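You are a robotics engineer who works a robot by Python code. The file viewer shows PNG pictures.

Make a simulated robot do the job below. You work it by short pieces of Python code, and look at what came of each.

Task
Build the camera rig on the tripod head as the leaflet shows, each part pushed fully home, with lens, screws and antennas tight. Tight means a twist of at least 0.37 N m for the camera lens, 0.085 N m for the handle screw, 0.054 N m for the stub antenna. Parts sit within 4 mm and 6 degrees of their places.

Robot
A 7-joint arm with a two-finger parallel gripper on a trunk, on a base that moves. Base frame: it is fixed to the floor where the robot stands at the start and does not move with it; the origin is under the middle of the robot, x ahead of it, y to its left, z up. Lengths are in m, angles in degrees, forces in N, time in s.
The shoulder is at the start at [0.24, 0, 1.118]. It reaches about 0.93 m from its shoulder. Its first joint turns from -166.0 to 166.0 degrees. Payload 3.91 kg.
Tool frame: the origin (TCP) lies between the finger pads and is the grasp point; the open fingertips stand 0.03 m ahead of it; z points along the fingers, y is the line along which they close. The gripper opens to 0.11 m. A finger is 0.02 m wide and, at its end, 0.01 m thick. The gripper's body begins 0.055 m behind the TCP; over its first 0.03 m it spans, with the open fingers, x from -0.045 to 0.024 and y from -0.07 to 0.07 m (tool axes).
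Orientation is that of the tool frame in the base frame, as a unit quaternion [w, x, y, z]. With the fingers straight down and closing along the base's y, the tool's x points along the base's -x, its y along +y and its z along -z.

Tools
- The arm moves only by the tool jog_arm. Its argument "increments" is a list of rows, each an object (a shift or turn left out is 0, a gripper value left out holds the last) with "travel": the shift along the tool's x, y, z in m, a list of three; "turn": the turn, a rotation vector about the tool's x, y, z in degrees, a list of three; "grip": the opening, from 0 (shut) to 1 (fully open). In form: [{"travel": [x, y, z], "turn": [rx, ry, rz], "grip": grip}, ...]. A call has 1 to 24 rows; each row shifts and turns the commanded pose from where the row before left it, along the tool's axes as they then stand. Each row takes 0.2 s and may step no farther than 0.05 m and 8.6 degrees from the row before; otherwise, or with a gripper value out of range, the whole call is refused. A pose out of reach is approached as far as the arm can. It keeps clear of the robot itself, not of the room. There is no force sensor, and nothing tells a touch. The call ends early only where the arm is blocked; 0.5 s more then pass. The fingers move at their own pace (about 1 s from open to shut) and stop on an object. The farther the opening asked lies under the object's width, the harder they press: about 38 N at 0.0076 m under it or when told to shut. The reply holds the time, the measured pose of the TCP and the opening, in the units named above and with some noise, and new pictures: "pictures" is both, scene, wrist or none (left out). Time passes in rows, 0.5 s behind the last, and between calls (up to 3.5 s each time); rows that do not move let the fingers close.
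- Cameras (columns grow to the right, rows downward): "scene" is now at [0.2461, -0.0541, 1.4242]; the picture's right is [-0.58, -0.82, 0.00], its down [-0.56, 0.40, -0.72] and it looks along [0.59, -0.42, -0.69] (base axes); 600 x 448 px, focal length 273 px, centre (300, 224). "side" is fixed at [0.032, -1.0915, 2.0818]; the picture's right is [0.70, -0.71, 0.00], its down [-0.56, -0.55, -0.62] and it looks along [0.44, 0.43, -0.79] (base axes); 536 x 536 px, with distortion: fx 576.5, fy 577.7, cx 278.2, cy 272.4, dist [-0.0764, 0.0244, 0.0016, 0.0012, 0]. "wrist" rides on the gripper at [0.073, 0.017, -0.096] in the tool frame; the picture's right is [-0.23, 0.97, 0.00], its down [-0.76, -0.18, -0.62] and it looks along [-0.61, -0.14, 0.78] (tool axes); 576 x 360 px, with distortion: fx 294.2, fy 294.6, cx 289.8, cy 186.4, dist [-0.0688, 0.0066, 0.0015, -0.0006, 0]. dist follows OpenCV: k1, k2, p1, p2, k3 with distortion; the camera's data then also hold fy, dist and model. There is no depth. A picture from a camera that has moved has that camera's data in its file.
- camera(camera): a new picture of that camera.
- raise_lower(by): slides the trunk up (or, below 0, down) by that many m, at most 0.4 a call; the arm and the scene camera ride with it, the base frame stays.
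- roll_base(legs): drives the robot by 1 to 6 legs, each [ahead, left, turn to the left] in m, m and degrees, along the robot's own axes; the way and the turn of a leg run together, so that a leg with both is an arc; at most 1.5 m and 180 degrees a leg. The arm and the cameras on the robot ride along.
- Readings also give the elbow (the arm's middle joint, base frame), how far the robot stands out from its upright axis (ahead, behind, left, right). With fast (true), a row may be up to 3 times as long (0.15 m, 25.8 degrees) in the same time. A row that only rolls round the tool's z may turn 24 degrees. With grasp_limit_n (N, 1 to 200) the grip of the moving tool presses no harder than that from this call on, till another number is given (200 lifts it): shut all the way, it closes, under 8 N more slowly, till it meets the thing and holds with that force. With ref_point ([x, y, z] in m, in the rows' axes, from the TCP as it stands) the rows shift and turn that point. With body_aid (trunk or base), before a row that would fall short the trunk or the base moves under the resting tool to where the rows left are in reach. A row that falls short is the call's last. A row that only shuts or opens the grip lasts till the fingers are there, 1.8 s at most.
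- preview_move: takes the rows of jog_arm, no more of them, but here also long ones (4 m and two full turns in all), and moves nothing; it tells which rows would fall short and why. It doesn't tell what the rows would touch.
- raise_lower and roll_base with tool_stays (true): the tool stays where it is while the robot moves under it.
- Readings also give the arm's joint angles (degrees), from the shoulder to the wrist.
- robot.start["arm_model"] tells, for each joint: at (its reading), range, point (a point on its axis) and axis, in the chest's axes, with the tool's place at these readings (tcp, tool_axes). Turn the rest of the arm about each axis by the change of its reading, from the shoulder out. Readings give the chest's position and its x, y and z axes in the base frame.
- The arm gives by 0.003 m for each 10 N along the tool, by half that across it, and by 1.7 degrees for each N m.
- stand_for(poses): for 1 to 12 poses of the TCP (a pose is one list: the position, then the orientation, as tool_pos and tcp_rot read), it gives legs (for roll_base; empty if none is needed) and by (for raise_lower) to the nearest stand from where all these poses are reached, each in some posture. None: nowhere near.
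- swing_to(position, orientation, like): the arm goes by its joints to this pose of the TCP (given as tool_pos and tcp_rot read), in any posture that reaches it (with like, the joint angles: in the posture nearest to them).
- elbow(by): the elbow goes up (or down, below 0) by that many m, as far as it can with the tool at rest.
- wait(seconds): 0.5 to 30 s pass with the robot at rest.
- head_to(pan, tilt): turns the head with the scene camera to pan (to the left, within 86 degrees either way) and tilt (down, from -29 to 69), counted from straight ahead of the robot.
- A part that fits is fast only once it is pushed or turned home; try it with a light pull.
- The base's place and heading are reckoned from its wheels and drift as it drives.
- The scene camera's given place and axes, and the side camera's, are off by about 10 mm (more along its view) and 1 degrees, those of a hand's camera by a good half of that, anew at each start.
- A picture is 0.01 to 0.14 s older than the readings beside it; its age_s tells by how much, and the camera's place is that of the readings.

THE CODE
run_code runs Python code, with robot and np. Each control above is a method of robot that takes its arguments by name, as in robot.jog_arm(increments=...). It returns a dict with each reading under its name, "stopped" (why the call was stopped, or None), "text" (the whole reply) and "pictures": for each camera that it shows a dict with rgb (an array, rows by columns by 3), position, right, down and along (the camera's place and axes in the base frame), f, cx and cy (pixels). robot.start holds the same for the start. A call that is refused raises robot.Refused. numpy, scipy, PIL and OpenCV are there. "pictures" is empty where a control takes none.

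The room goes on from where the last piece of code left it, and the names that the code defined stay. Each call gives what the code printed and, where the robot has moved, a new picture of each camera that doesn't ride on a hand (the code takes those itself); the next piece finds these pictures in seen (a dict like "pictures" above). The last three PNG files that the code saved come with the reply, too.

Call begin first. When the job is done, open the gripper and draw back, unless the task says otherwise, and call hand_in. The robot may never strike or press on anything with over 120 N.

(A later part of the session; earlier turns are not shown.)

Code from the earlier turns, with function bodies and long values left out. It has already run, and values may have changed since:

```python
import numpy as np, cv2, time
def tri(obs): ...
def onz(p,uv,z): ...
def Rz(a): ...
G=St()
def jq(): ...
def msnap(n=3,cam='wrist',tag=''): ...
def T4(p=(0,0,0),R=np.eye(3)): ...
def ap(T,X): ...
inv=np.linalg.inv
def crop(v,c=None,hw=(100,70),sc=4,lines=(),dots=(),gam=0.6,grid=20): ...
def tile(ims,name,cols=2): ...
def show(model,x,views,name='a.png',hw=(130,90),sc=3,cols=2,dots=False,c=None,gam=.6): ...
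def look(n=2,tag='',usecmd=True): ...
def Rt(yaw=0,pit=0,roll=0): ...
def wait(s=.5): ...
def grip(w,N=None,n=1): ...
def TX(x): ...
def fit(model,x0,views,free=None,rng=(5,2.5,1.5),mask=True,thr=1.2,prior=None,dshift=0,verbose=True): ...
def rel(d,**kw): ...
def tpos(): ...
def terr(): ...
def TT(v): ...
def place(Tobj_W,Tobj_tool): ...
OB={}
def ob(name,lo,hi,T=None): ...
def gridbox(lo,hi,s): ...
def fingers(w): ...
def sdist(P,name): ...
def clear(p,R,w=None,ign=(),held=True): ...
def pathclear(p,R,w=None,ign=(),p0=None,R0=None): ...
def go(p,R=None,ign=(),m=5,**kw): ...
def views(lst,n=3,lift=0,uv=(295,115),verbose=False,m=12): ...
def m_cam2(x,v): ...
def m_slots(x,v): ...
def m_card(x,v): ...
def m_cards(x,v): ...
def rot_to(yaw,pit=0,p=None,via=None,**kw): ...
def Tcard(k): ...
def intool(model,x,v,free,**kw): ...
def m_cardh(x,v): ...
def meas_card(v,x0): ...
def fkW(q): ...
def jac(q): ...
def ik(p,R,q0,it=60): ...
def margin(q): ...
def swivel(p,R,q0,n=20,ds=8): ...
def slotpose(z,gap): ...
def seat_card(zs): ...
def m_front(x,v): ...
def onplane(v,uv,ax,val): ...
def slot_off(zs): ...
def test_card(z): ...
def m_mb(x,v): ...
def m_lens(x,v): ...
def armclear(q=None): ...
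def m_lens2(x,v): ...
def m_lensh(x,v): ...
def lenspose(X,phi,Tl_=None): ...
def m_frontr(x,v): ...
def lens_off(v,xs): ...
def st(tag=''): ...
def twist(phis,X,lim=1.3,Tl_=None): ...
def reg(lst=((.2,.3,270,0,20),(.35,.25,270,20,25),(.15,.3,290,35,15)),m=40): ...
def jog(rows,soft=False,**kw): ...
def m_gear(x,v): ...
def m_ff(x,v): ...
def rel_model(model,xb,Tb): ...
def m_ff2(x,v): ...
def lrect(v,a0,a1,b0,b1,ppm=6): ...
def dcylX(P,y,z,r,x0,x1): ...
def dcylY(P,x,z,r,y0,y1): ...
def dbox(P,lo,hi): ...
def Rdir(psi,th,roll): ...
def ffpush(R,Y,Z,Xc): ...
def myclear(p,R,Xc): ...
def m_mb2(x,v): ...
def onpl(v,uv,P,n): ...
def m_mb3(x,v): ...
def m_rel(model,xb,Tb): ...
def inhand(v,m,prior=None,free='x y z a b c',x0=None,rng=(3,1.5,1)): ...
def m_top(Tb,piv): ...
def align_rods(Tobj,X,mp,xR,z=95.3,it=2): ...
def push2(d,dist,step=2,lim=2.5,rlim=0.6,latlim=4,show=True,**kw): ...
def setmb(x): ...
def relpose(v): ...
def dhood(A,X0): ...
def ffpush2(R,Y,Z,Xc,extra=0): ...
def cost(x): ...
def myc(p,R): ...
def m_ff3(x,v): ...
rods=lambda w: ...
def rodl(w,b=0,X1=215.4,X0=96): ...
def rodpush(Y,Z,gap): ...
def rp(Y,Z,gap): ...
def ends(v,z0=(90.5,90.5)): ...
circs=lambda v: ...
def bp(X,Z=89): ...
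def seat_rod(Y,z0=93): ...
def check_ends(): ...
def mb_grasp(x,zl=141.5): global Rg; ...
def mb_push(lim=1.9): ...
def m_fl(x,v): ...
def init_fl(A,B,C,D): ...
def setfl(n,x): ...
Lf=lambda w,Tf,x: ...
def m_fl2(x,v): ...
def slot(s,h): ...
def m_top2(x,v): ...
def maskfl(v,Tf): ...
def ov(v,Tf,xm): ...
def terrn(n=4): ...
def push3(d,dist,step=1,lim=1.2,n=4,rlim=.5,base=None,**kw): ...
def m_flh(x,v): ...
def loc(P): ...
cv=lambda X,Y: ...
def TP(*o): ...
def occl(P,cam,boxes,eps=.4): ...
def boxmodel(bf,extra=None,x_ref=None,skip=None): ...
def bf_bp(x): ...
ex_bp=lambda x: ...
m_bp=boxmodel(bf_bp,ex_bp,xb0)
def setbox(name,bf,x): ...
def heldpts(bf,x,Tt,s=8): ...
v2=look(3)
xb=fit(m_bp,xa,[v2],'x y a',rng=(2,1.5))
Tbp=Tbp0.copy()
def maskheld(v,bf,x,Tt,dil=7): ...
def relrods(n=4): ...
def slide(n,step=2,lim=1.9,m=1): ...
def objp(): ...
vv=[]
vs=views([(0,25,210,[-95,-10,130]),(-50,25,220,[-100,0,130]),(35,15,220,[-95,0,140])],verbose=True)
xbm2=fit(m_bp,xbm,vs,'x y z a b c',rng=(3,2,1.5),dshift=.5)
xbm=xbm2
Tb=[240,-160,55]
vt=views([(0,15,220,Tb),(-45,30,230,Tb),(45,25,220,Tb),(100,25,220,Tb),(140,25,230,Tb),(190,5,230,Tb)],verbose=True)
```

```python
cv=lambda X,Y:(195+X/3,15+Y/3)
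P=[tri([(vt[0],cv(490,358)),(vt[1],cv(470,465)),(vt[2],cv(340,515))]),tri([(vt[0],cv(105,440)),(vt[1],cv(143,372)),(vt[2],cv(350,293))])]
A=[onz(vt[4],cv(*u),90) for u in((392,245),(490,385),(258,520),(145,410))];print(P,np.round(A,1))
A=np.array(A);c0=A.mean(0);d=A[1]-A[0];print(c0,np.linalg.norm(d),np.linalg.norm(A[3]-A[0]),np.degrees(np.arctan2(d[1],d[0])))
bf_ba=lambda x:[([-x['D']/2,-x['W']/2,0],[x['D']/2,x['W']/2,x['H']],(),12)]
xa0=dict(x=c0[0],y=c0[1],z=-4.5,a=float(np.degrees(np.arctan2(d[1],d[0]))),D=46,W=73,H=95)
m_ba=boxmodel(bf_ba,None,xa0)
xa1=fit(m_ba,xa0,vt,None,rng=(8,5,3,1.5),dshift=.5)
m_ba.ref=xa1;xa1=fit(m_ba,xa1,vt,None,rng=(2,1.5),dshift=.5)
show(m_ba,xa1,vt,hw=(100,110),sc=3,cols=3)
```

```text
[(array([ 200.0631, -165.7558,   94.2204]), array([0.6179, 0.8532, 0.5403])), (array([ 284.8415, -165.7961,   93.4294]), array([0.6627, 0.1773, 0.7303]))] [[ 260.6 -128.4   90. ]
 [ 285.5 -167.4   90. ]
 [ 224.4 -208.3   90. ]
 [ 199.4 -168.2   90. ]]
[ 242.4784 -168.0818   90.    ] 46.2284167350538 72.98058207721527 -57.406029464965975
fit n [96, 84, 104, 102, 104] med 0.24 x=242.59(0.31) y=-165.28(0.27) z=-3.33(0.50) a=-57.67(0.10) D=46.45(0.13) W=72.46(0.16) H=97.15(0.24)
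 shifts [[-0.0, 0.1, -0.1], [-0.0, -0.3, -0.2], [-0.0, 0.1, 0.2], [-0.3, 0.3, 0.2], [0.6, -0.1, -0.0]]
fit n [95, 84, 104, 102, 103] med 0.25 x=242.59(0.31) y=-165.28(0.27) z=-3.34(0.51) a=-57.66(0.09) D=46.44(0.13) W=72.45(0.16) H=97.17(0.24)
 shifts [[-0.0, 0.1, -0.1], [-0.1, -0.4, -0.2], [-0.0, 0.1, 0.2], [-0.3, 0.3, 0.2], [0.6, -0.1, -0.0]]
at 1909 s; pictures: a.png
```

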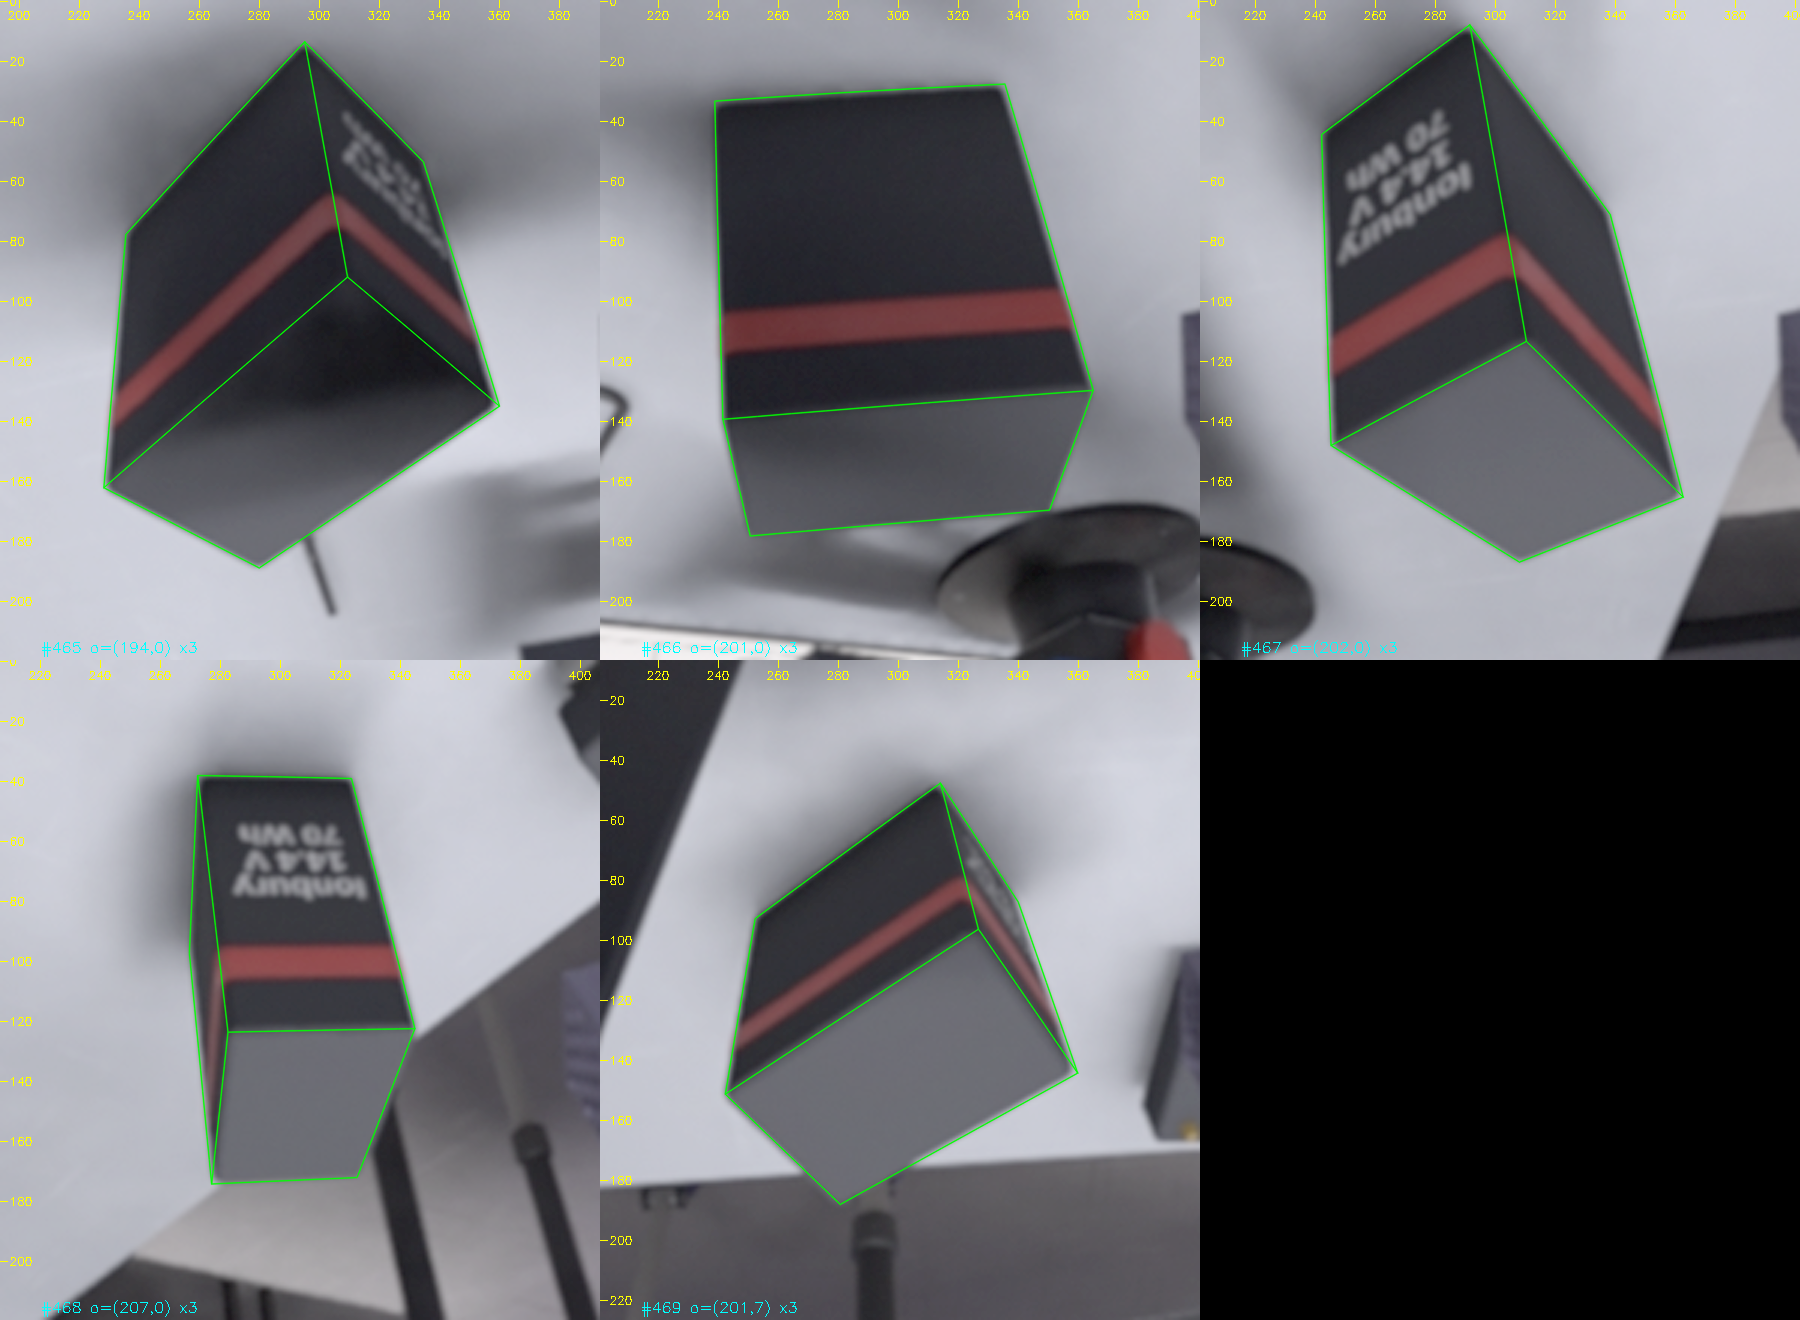

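```python
OB.pop('battery');setbox('ba',bf_ba,xa1);m_ba.ref=xa1
Ta=TX(xa1);Rg=Rt(xa1['a']+270);pg=ap(Ta,[0,0,61])-Rg[:,1]*.4
print(clear(pg,Rg,100),ik(pg,Rg,jq()))
grip(100);go(pg+[0,0,110],Rg);go(pg+[0,0,60],Rg,step=15);wait();v1=look(3)
xa2=fit(m_ba,xa1,[v1],'x y a',rng=(3,1.5))
Ta=TX(xa2);pg=ap(Ta,[0,0,61])-Rg[:,1]*.4
go(pg,Rg,step=10);wait();st();v1=look(3)
grip(55,N=12,n=6);wait();grip(0,N=45,n=3);wait();st();v2=look(3)
xa3=fit(m_ba,xa2,[v1],'x y a',rng=(2,1.5));xa4=fit(m_ba,xa3,[v2],'x y a',rng=(2,1.5))
show(m_ba,xa4,[v1,v2],hw=(150,130),sc=3)
```

```text
[(np.float64(-6.5), 'wcam', 'mbh'), (np.float64(13.4), 'fing', 'ba_0'), (np.float64(18.8), 'palm', 'ba_0')] [ -27.5736   95.2252  118.0455  119.6846   99.8588   63.1343 -125.671 ]
Traceback (most recent call last):
  File "code237", line 5, in <module>
    grip(100);go(pg+[0,0,110],Rg);go(pg+[0,0,60],Rg,step=15);wait();v1=look(3)
                                  ~~^^^^^^^^^^^^^^^^^^^^^^^^
  File "code51", line 54, in go
    if c[0]<m: raise Stop('too near %s going to %s'%(c,p.round(1)))
               ^^^^^^^^^^^^^^^^^^^^^^^^^^^^^^^^^^^^^^^^^^^^^^^^^^^^
Stop: too near (np.float64(-6.5), 'wcam', 'mbh', 0.6) going to [ 242.3 -165.5  117.7]
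at 1911 s; pictures: scene, side
```

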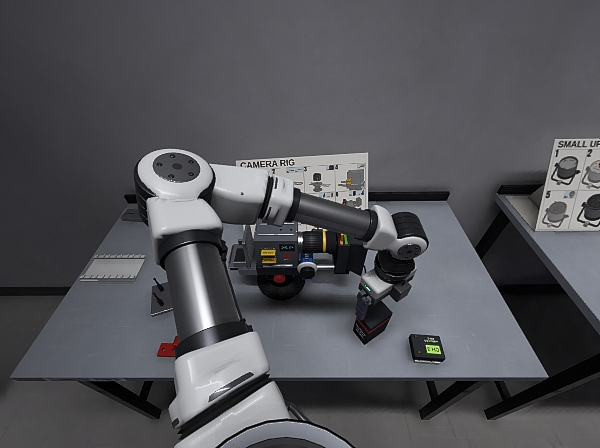

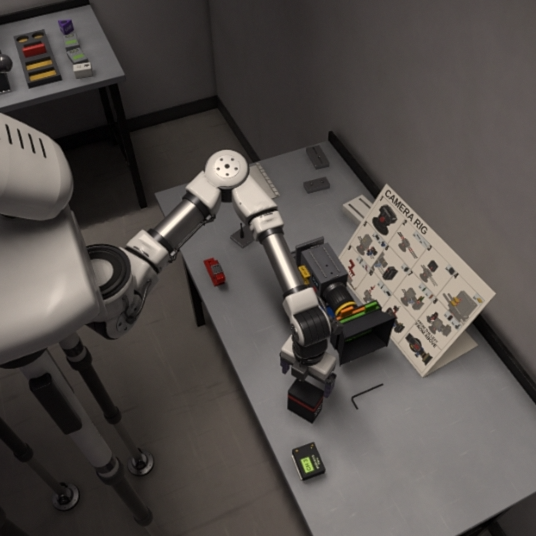

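```python
go(pg+[10,-15,140],Rt(190));go(pg+[10,-15,140],Rt(110));Rg=Rt(xa1['a']+90)
pg=ap(Ta,[0,0,61])-Rg[:,1]*.4
go(pg+[0,0,110],Rg);go(pg+[0,0,60],Rg,step=15);wait();v1=look(3)
xa2=fit(m_ba,xa1,[v1],'x y a',rng=(3,1.5))
Ta=TX(xa2);pg=ap(Ta,[0,0,61])-Rg[:,1]*.4
go(pg,Rg,step=10);wait();st();v1=look(3)
grip(55,N=12,n=6);wait();grip(0,N=45,n=3);wait();st();v2=look(3)
xa3=fit(m_ba,xa2,[v1],'x y a',rng=(2,1.5));xa4=fit(m_ba,xa3,[v2],'x y a',rng=(2,1.5))
show(m_ba,xa4,[v1,v2],hw=(150,130),sc=3)
```

```text
fit n [84] med 0.35 x=242.10(0.07) y=-165.94(0.08) a=-57.08(0.22)
 t 1922.8 p [ 243.  -165.1   58.3] err [0.5 0.6 0.6] [0.  0.  0.1] w 99.8 q [-30.  91. 114. 120. 102.  68.  55.] elb [ -91. -187.  402.] (46, 'fore', 'mbh')
 t 1928.1 p [ 243.1 -165.    58.4] err [0.6 0.6 0.7] [0.  0.  0.1] w 74.0 q [-30.  91. 114. 120. 102.  68.  55.] elb [ -90. -186.  402.] (45, 'fore', 'mbh')
fit n [42] med 0.27 x=242.41(0.07) y=-165.53(0.08) a=-57.16(0.23)
fit n [30] med 0.20 x=242.39(0.07) y=-165.48(0.09) a=-56.93(0.24)
at 1928 s; pictures: scene, side, a.png
```

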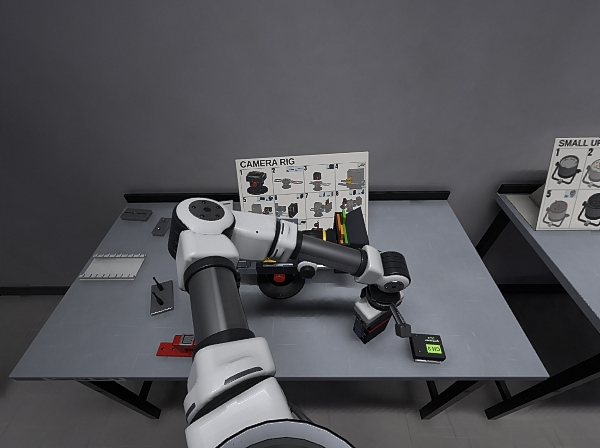

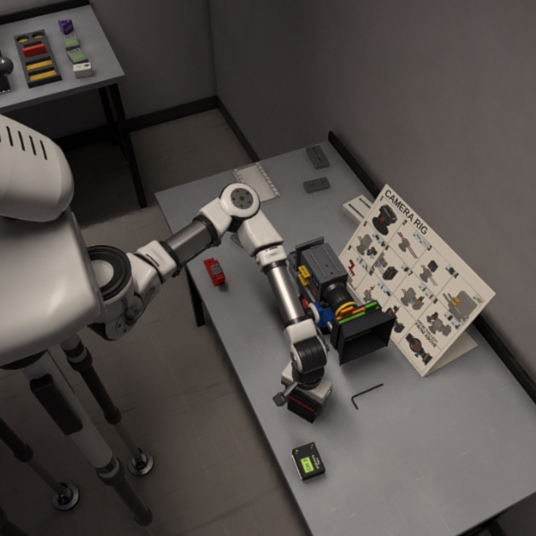

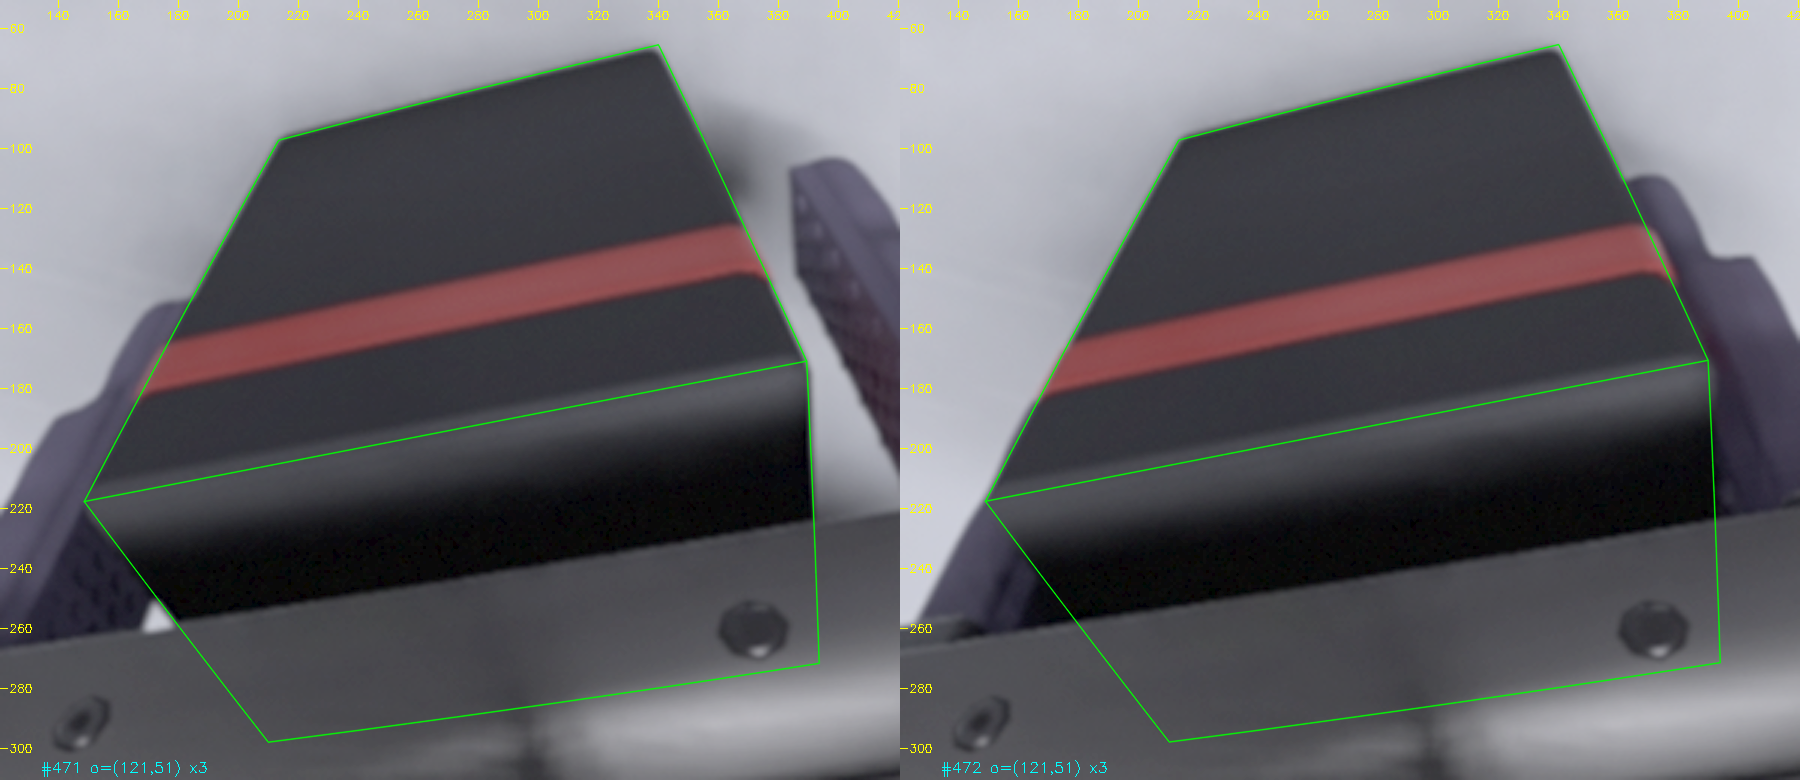

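```python
Tba0=inv(TT(v2))@TX(xa4);print(Tba0.round(3));vgrab=v2
OB.pop('ba_0');rel([0,0,30],step=8);G.held=heldpts(bf_ba,xa4,Tba0);rel([0,-10,190],step=20);wait(1);st();v=look(3)
m_bah=boxmodel(bf_ba,None,dict(xa4,x=0,y=0,z=0,a=0,b=0,c=0));m_bah.T=lambda x,v:TT(v)@Tba0@TX(x)
xh0=dict(m_bah.ref);pr={'x':(0,.5),'y':(0,.5),'z':(0,.3)}
xha=fit(m_bah,xh0,[dict(vgrab)],'x y z a b c',rng=(2,1.5),prior=pr)
xhb=fit(m_bah,xh0,[v],'x y z a b c',rng=(2,1.5),prior=pr)
go([100,-170,320],Rt(100));go([-50,-130,330],Rt(180));go([-150,-40,320],Rt(250));st()
Tba=T4([Tba0[0,3],0.4,Tba0[2,3]],np.diag([1,-1,-1.]))
def pocket(h,off=0): return TX(xbm)@T4([-47.8-off,0,xbm['zf']+.6+h],Rz(180))
vs=[]
for h,off in((90,25),(55,12),(32,5)):
    p,R=place(pocket(h,off),Tba);go(p,R,step=12,m=2);wait(1);st();v=look(3);maskheld(v,bf_ba,xa4,Tba);vs.append(v)
show(m_bp,xbm,vs,hw=(150,110),sc=3,c=(290,110))
```

```text
[[ 1.    -0.01   0.001 -0.006]
 [-0.01  -1.    -0.001  0.599]
 [ 0.001  0.001 -1.    61.458]
 [ 0.     0.     0.     1.   ]]
 t 1932.8 p [ 242.5 -177.1  277.5] err [ 0.1 -1.3 -0.2] [-0.1 -0.1  0.2] w 74.0 q [-36. 106.  87. 126.  75.  83.  58.] elb [-116. -215.  519.] (213, 'fore', 'mbh')
fit n [36] med 0.08 x=0.09(0.11) y=0.00(0.20) z=-0.28(0.34) a=-0.36(0.27) b=-0.41(0.13) c=-0.10(0.28)
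fit n [36] med 0.09 x=0.02(0.11) y=0.03(0.20) z=-0.33(0.34) a=-0.40(0.27) b=-0.39(0.12) c=-0.08(0.28)
 t 1941.8 p [-149.7  -40.7  319.2] err [ 0.3 -0.6 -0.7] [ 0.2  0.1 -0.2] w 74.0 q [-74. 111.  92.  97.  70.  86. -92.] elb [-255. -387.  539.] (262, 'fore', 'body')
 t 1944.5 p [-132.5   -0.9  268.1] err [0.1 0.1 1.4] [ 0.1 -0.  -0.2] w 74.0 q [ -66.  107.   98.   92.   73.   81. -113.] elb [-243. -345.  515.] (206, 'fore', 'body')
 t 1947.0 p [-119.4   -1.   232.8] err [ 0.2 -0.1  1. ] [ 0.1 -0.  -0.2] w 74.0 q [ -65.  105.  101.   93.   76.   78. -116.] elb [-243. -336.  500.] (169, 'fore', 'body')
 t 1949.0 p [-113.4   -0.6  207.6] err [-0.9  0.1 -1. ] [ 0.2  0.1 -0.1] w 74.0 q [ -64.  104.  103.   94.   77.   76. -117.] elb [-243. -332.  489.] (143, 'fore', 'body')
at 1949 s; pictures: scene, side, a.png
```

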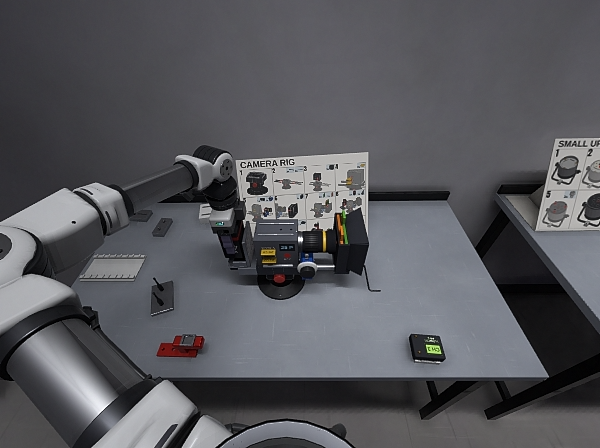

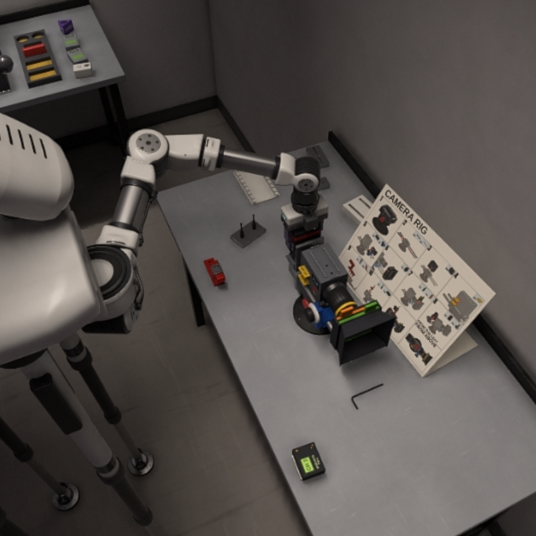

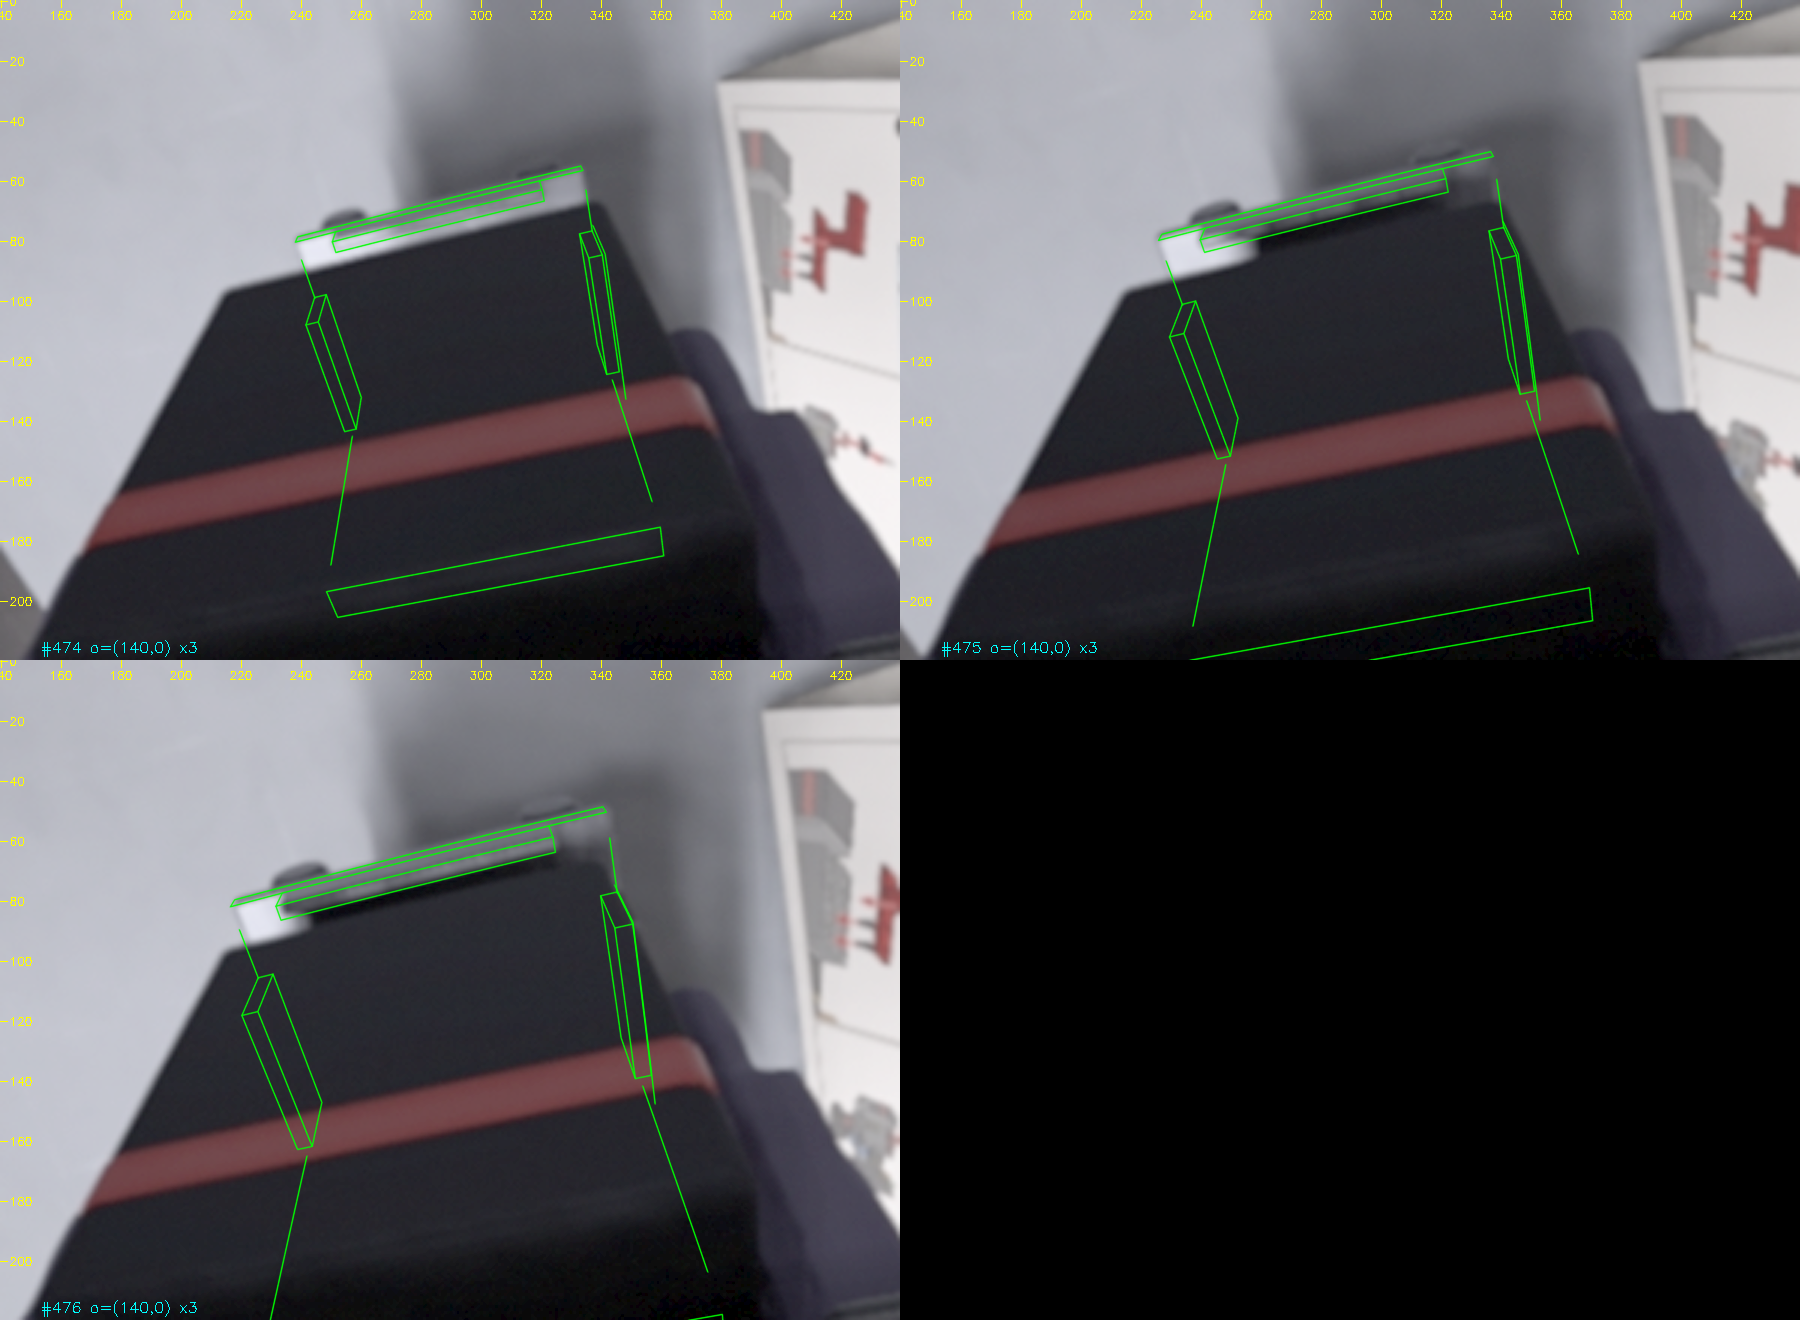

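```python
for v in vs:
    x=fit(m_bp,xbm,[v],'x y',rng=(2,1.5,1.2))
G.ign=tuple('held:bp_%d'%i for i in range(6))
p,R=place(pocket(23,2),Tba);go(p,R,step=5,m=2);wait(1);st();v=look(3);maskheld(v,bf_ba,xa4,Tba)
x=fit(m_bp,xbm,[v],'x y',rng=(2,1.5,1.2));print(ap(TT(v)@Tba,[0,0,0]),ap(TX(x),[-47.8,0,19.5]))
s_=msnap(4,'scene');tile([crop(v,(280,80),(80,50),6),crop(s_,(240,255),(35,35),9)],'a.png')
```

```text
fit n [54] med 0.38 x=-59.72(0.11) y=-0.04(0.14)
fit n [67] med 0.24 x=-60.42(0.10) y=-0.26(0.10)
fit n [65] med 0.35 x=-59.97(0.09) y=0.88(0.10)
 t 1950.9 p [-111.2   -0.9  199.6] err [-1.6 -0.1 -0.1] [ 0.2  0.1 -0.1] w 74.0 q [ -64.  103.  104.   95.   78.   76. -118.] elb [-243. -330.  486.] (135, 'fore', 'body')
fit n [62] med 0.32 x=-60.19(0.09) y=0.59(0.08)
[-110.5845   -0.3125  138.3081] [-108.0168    0.4403  115.2089]
at 1951 s; pictures: scene, side, a.png
```

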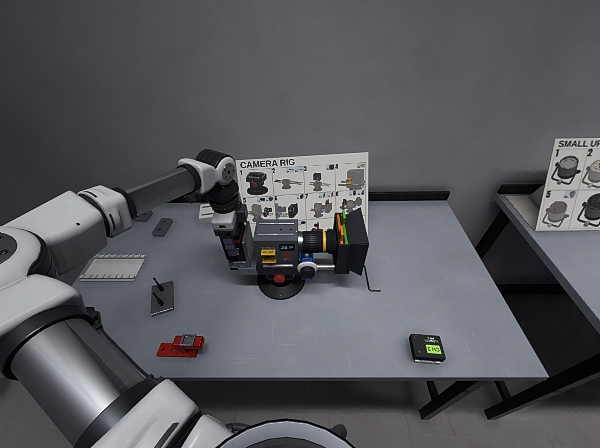

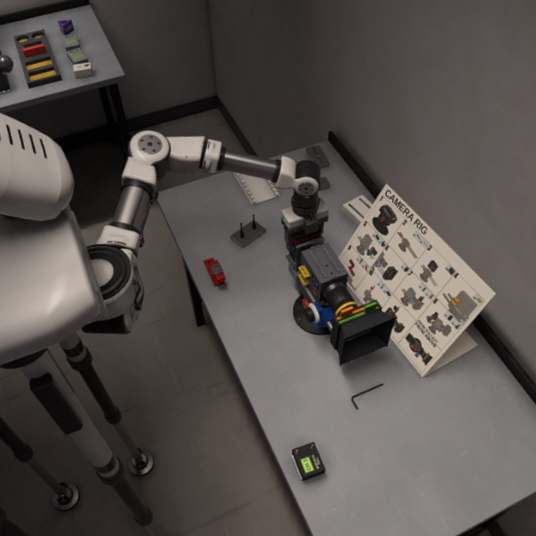

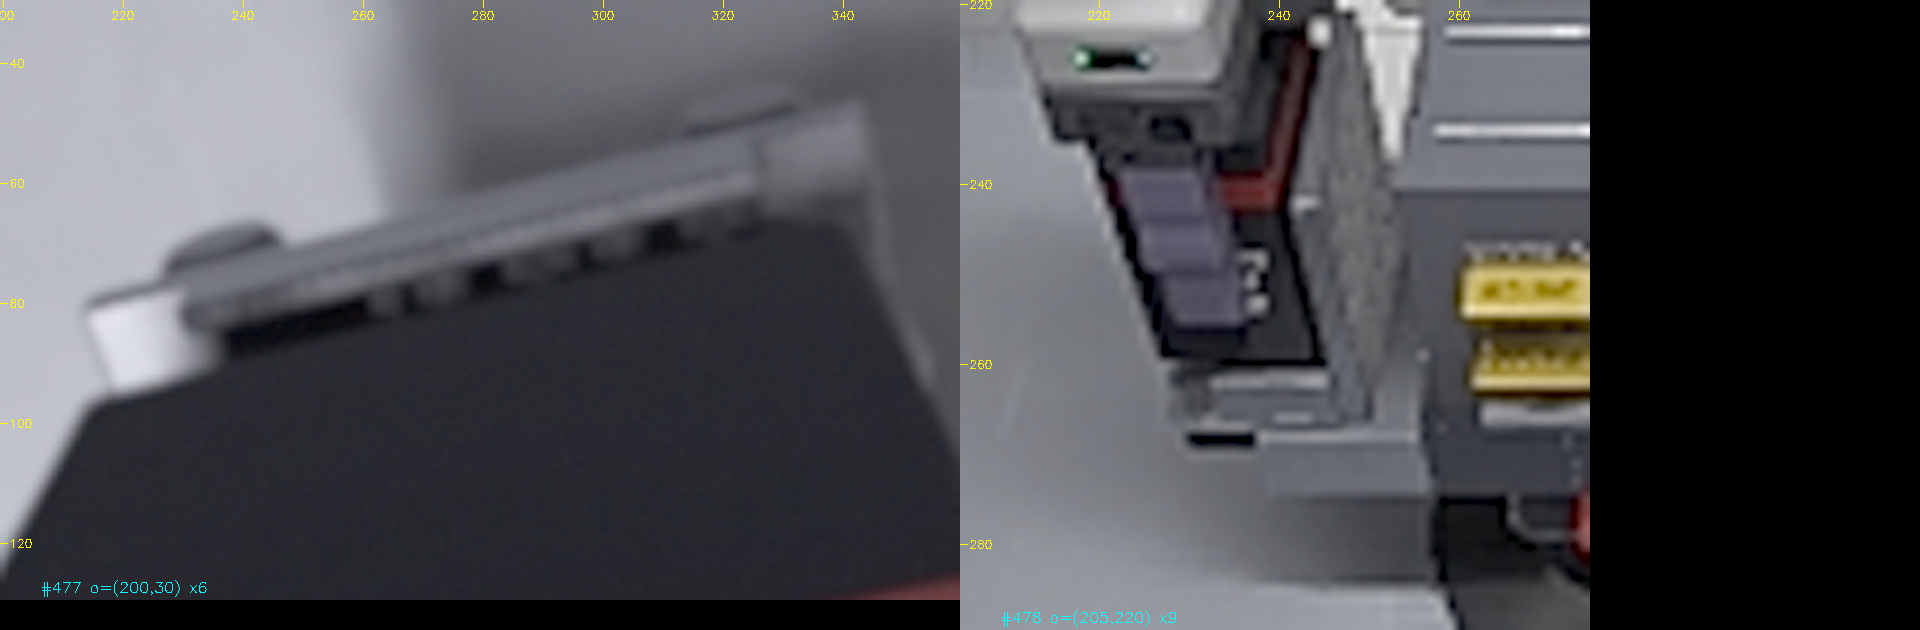

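```python
rel([0.8,.6,0],m=1)
ok=push2([0,0,-1],11,step=1.5,lim=2.2,rlim=.35,m=1);print(ok)
if ok:
    rel([1.4,0,0],m=1,free=False);wait();st()
    v=look(3,usecmd=False);maskheld(v,bf_ba,xa4,Tba)
    x=fit(m_bp,xbm,[v],'x y',rng=(2,1.5,1.2));print(ap(TT(v)@Tba,[0,0,0]),ap(TX(x),[-47.8,0,19.5]))
    s_=msnap(4,'scene');tile([crop(v,(280,80),(80,50),6),crop(s_,(240,255),(35,35),9)],'a.png')
```

```text
s 1.5 at [-109.2   -0.8  198.5] lag 0.3 lat [-0.5 -0.7  0. ] drot [-0.   0.1 -0. ] w 74.0
s 3.0 at [-109.3   -1.1  196.2] lag -0.4 lat [-0.5 -1.   0. ] drot [ 0.   0.1 -0.1] w 74.0
s 4.5 at [-110.    -0.7  194.9] lag -0.3 lat [-1.3 -0.6  0. ] drot [-0.  -0.  -0.1] w 74.0
s 6.0 at [-109.2   -0.4  194.6] lag 0.9 lat [-0.5 -0.3  0. ] drot [ 0.   0.  -0.1] w 74.0
s 7.5 at [-109.6    0.2  192. ] lag -0.2 lat [-0.8  0.3  0. ] drot [-0.   0.1  0. ] w 74.0
s 9.0 at [-108.9   -0.2  191.3] lag 0.6 lat [-0.2 -0.1  0. ] drot [-0.   0.1  0. ] w 74.0
s 10.5 at [-109.     0.7  189.2] lag 0.0 lat [-0.3  0.8  0. ] drot [-0.  0.  0.] w 74.0
s 11.0 at [-108.9    0.7  189.4] lag 0.7 lat [-0.2  0.7  0. ] drot [0. 0. 0.] w 74.0
True
 t 1956.8 p [-107.1    0.1  188.6] err [ 0.2  0.2 -0.1] [ 0.2  0.2 -0.1] w 74.0 q [ -64.  102.  104.   94.   79.   75. -118.] elb [-242. -327.  480.] (123, 'fore', 'body')
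fit n [64] med 0.29 x=-59.79(0.08) y=-0.15(0.08)
[-107.4629   -0.1101  127.4105] [-107.6211   -0.3012  115.2089]
at 1957 s; pictures: scene, side, a.png
```

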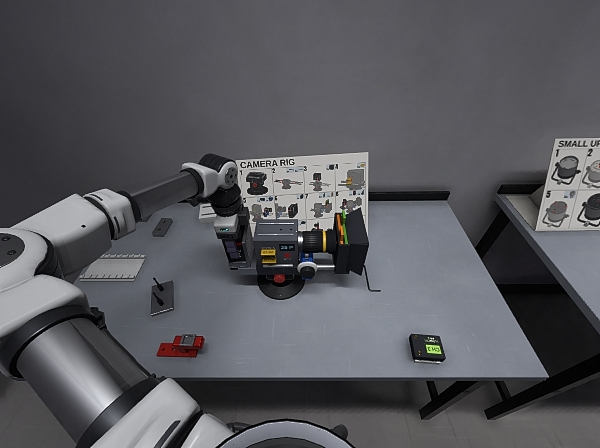

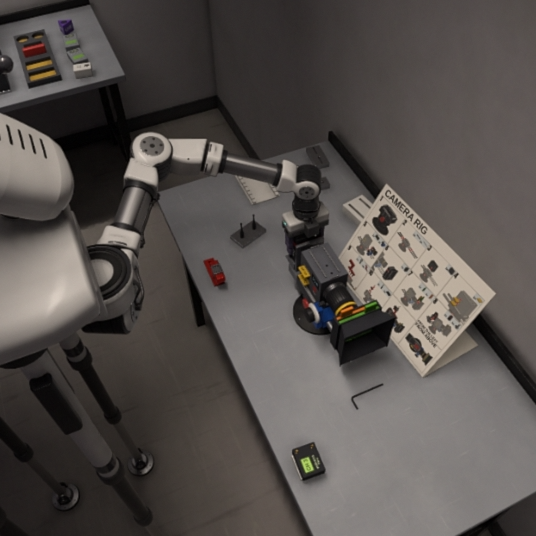

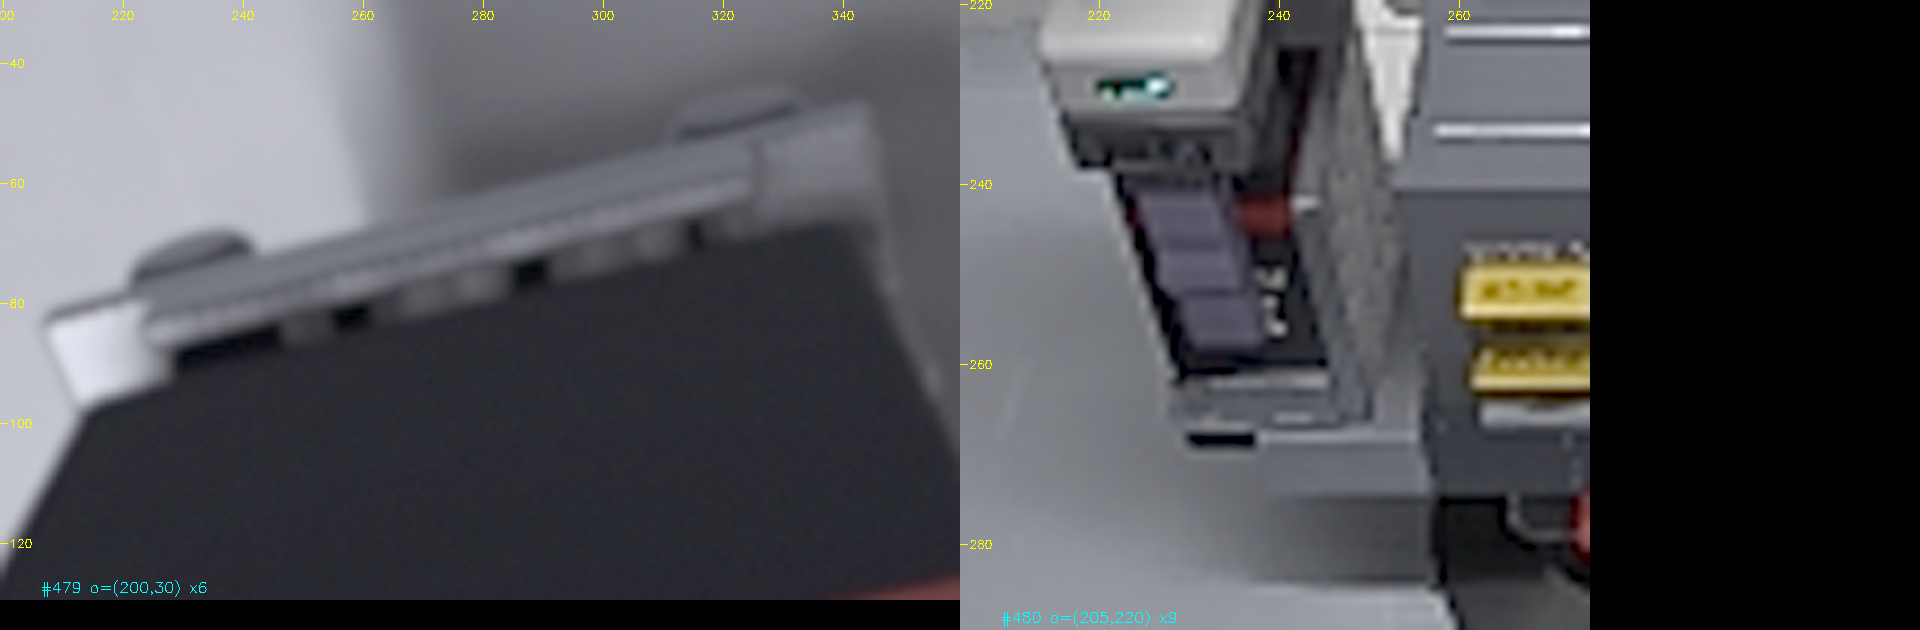

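```python
ok=push2([0,0,-1],16,step=1,lim=2.0,rlim=.45,m=1);wait(.5)
v0=look(3,usecmd=False);s0=msnap(4,'scene');print(ap(TT(v0)@Tba,[0,0,0]))
zc=tpos()[0][2];pB=G.p.copy();pB[2]=zc
go(pB,free=False,step=2,m=1);wait();st();v1=look(3,usecmd=False)
go(pB+[0,0,2.5],free=False,step=2,m=1);wait();st();v2=look(3,usecmd=False)
tile([crop(v,(280,80),(80,50),5) for v in(v0,v1,v2)]+[crop(s0,(240,255),(35,30),8)],'a.png')
```

```text
s 1.0 at [-107.5   -0.1  188.4] lag 0.7 lat [-0.2 -0.   0. ] drot [ 0. -0.  0.] w 74.0
s 2.0 at [-106.9    0.2  187. ] lag 0.3 lat [0.4 0.3 0. ] drot [-0.1  0.  -0. ] w 74.0
s 3.0 at [-106.9    0.2  187.1] lag 1.4 lat [0.4 0.3 0. ] drot [-0.1  0.   0. ] w 74.0
s 4.0 at [-107.3    0.3  184.9] lag 0.3 lat [0.1 0.4 0. ] drot [-0.  -0.1  0.1] w 74.0
s 5.0 at [-107.8    0.1  183.9] lag 0.2 lat [-0.5  0.2  0. ] drot [ 0. -0. -0.] w 74.0
s 6.0 at [-107.2    0.5  182.7] lag 0.1 lat [0.1 0.6 0. ] drot [0.  0.  0.1] w 74.0
s 7.0 at [-107.3    0.2  181.4] lag -0.2 lat [0.1 0.3 0. ] drot [ 0.  -0.1  0.1] w 74.0
s 8.0 at [-107.6    0.4  181.4] lag 0.7 lat [-0.3  0.4  0. ] drot [ 0.  -0.   0.1] w 74.0
s 9.0 at [-107.7   -0.3  179.5] lag -0.2 lat [-0.4 -0.2  0. ] drot [0.  0.1 0. ] w 74.0
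s 10.0 at [-107.7   -0.2  179.5] lag 0.8 lat [-0.4 -0.1  0. ] drot [ 0.  0. -0.] w 74.0
s 11.0 at [-108.5    0.7  178.7] lag 1.1 lat [-1.2  0.8  0. ] drot [-0.  -0.1  0. ] w 74.0
s 12.0 at [-107.5   -1.1  177.4] lag 0.8 lat [-0.2 -1.1  0. ] drot [-0.  -0.1 -0. ] w 74.0
s 13.0 at [-107.1   -1.   177.6] lag 1.9 lat [ 0.2 -0.9  0. ] drot [-0.2 -0.1  0. ] w 74.0
s 14.0 at [-107.5   -0.8  177.5] lag 2.8 lat [-0.2 -0.7  0. ] drot [-0.3 -0.1  0.1] w 74.0
[-107.3993   -0.2941  116.0753]
 t 1964.8 p [-106.5   -0.9  178.2] err [ 0.8 -0.8  0.7] [-0.1  0.1 -0.1] w 74.0 q [ -63.  101.  105.   94.   80.   74. -118.] elb [-242. -325.  474.] (113, 'fore', 'body')
 t 1966.0 p [-107.9   -0.1  178. ] err [-0.5 -0.  -2. ] [-0.1  0.3 -0.1] w 74.0 q [ -63.  101.  105.   94.   80.   74. -118.] elb [-242. -324.  474.] (113, 'fore', 'body')
at 1966 s; pictures: scene, side, a.png
```

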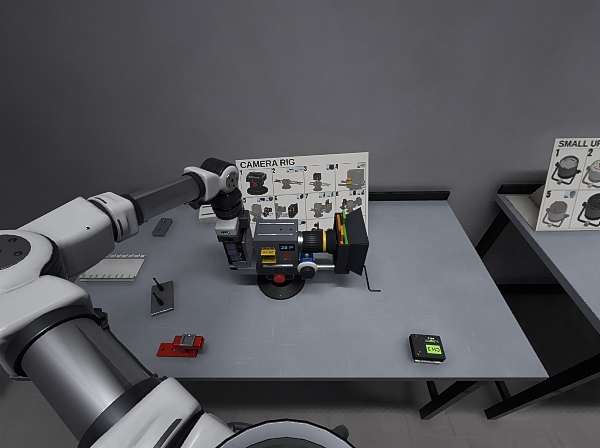

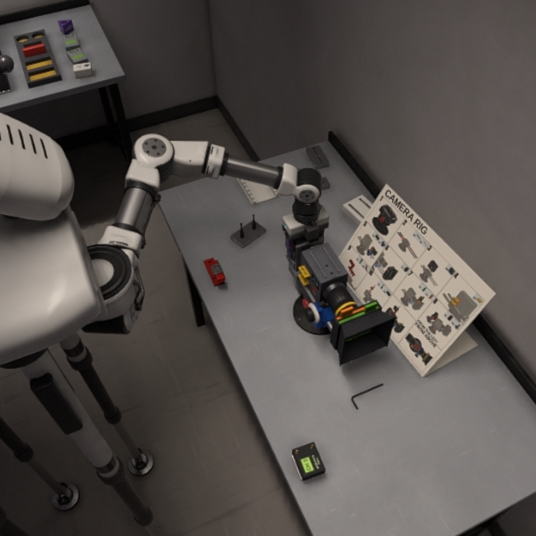

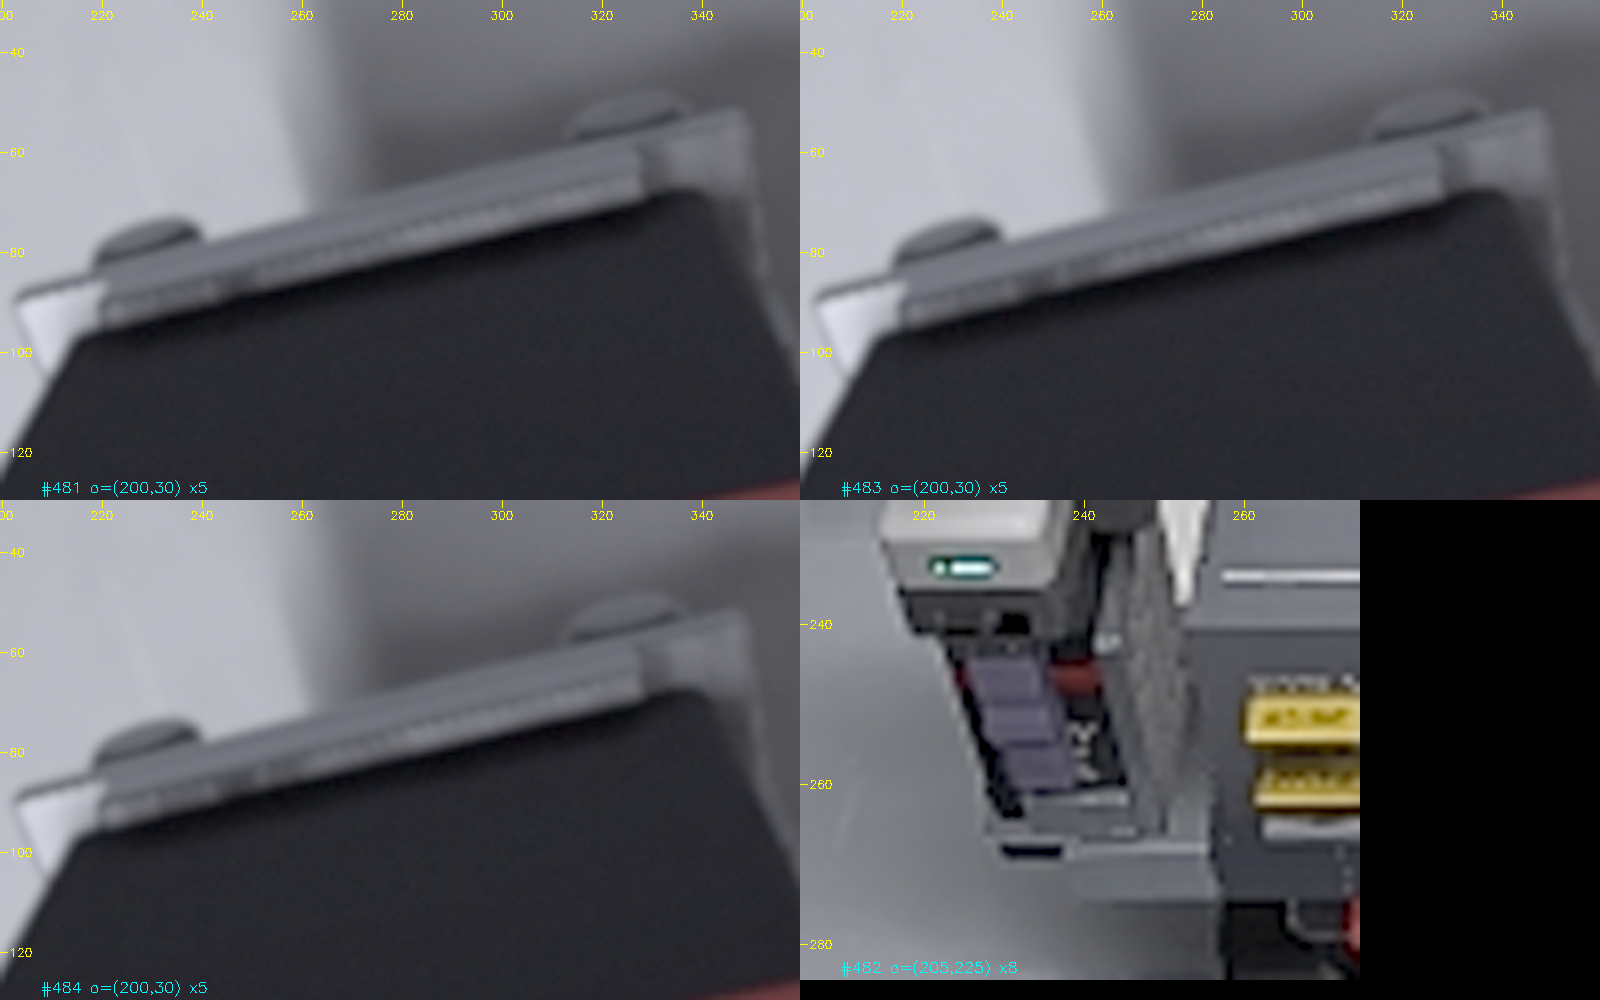

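```python
go(pB+[0,0,4],free=False,step=2,m=1);wait();st();v3=look(3,usecmd=False)
go(pB+[0,0,-2],free=False,step=2,m=1);wait();st();v4=look(3,usecmd=False)
tile([crop(v,(280,80),(80,50),5) for v in(v2,v3,v4)],'a.png')
for v in (v0,v1,v2,v3,v4):
    maskheld(v,bf_ba,xa4,Tba);x=fit(m_bp,xbm,[v],'x y z',rng=(2,1.5,1.2),verbose=False);print((ap(TT(v)@Tba,[0,0,0])-ap(TX(x),[-47.8,0,19.5])).round(2),v['tp'].round(1))
```

```text
t 1966.9 p [-107.9    0.1  178.1] err [-0.6  0.1 -3.4] [-0.3  0.4 -0.3] w 74.0 q [ -63.  102.  105.   94.   79.   74. -118.] elb [-241. -324.  475.] (114, 'fore', 'body')
 t 1968.3 p [-108.3   -0.3  176.8] err [-1.  -0.2  1.3] [-0.  -0.  -0.3] w 74.0 q [ -63.  101.  105.   94.   80.   74. -118.] elb [-241. -324.  474.] (112, 'fore', 'body')
[ 0.17 -0.1   0.91] [-107.5   -0.8  177.5]
[ 0.18 -0.09  1.3 ] [-107.3   -0.9  177.7]
[ 0.19 -0.08  0.86] [-107.6   -0.1  178.7]
[ 0.22 -0.1   0.63] [-107.7    0.1  178.8]
[-1.42 -0.69  6.14] [-108.3   -0.4  177. ]
at 1968 s; pictures: scene, side, a.png
```

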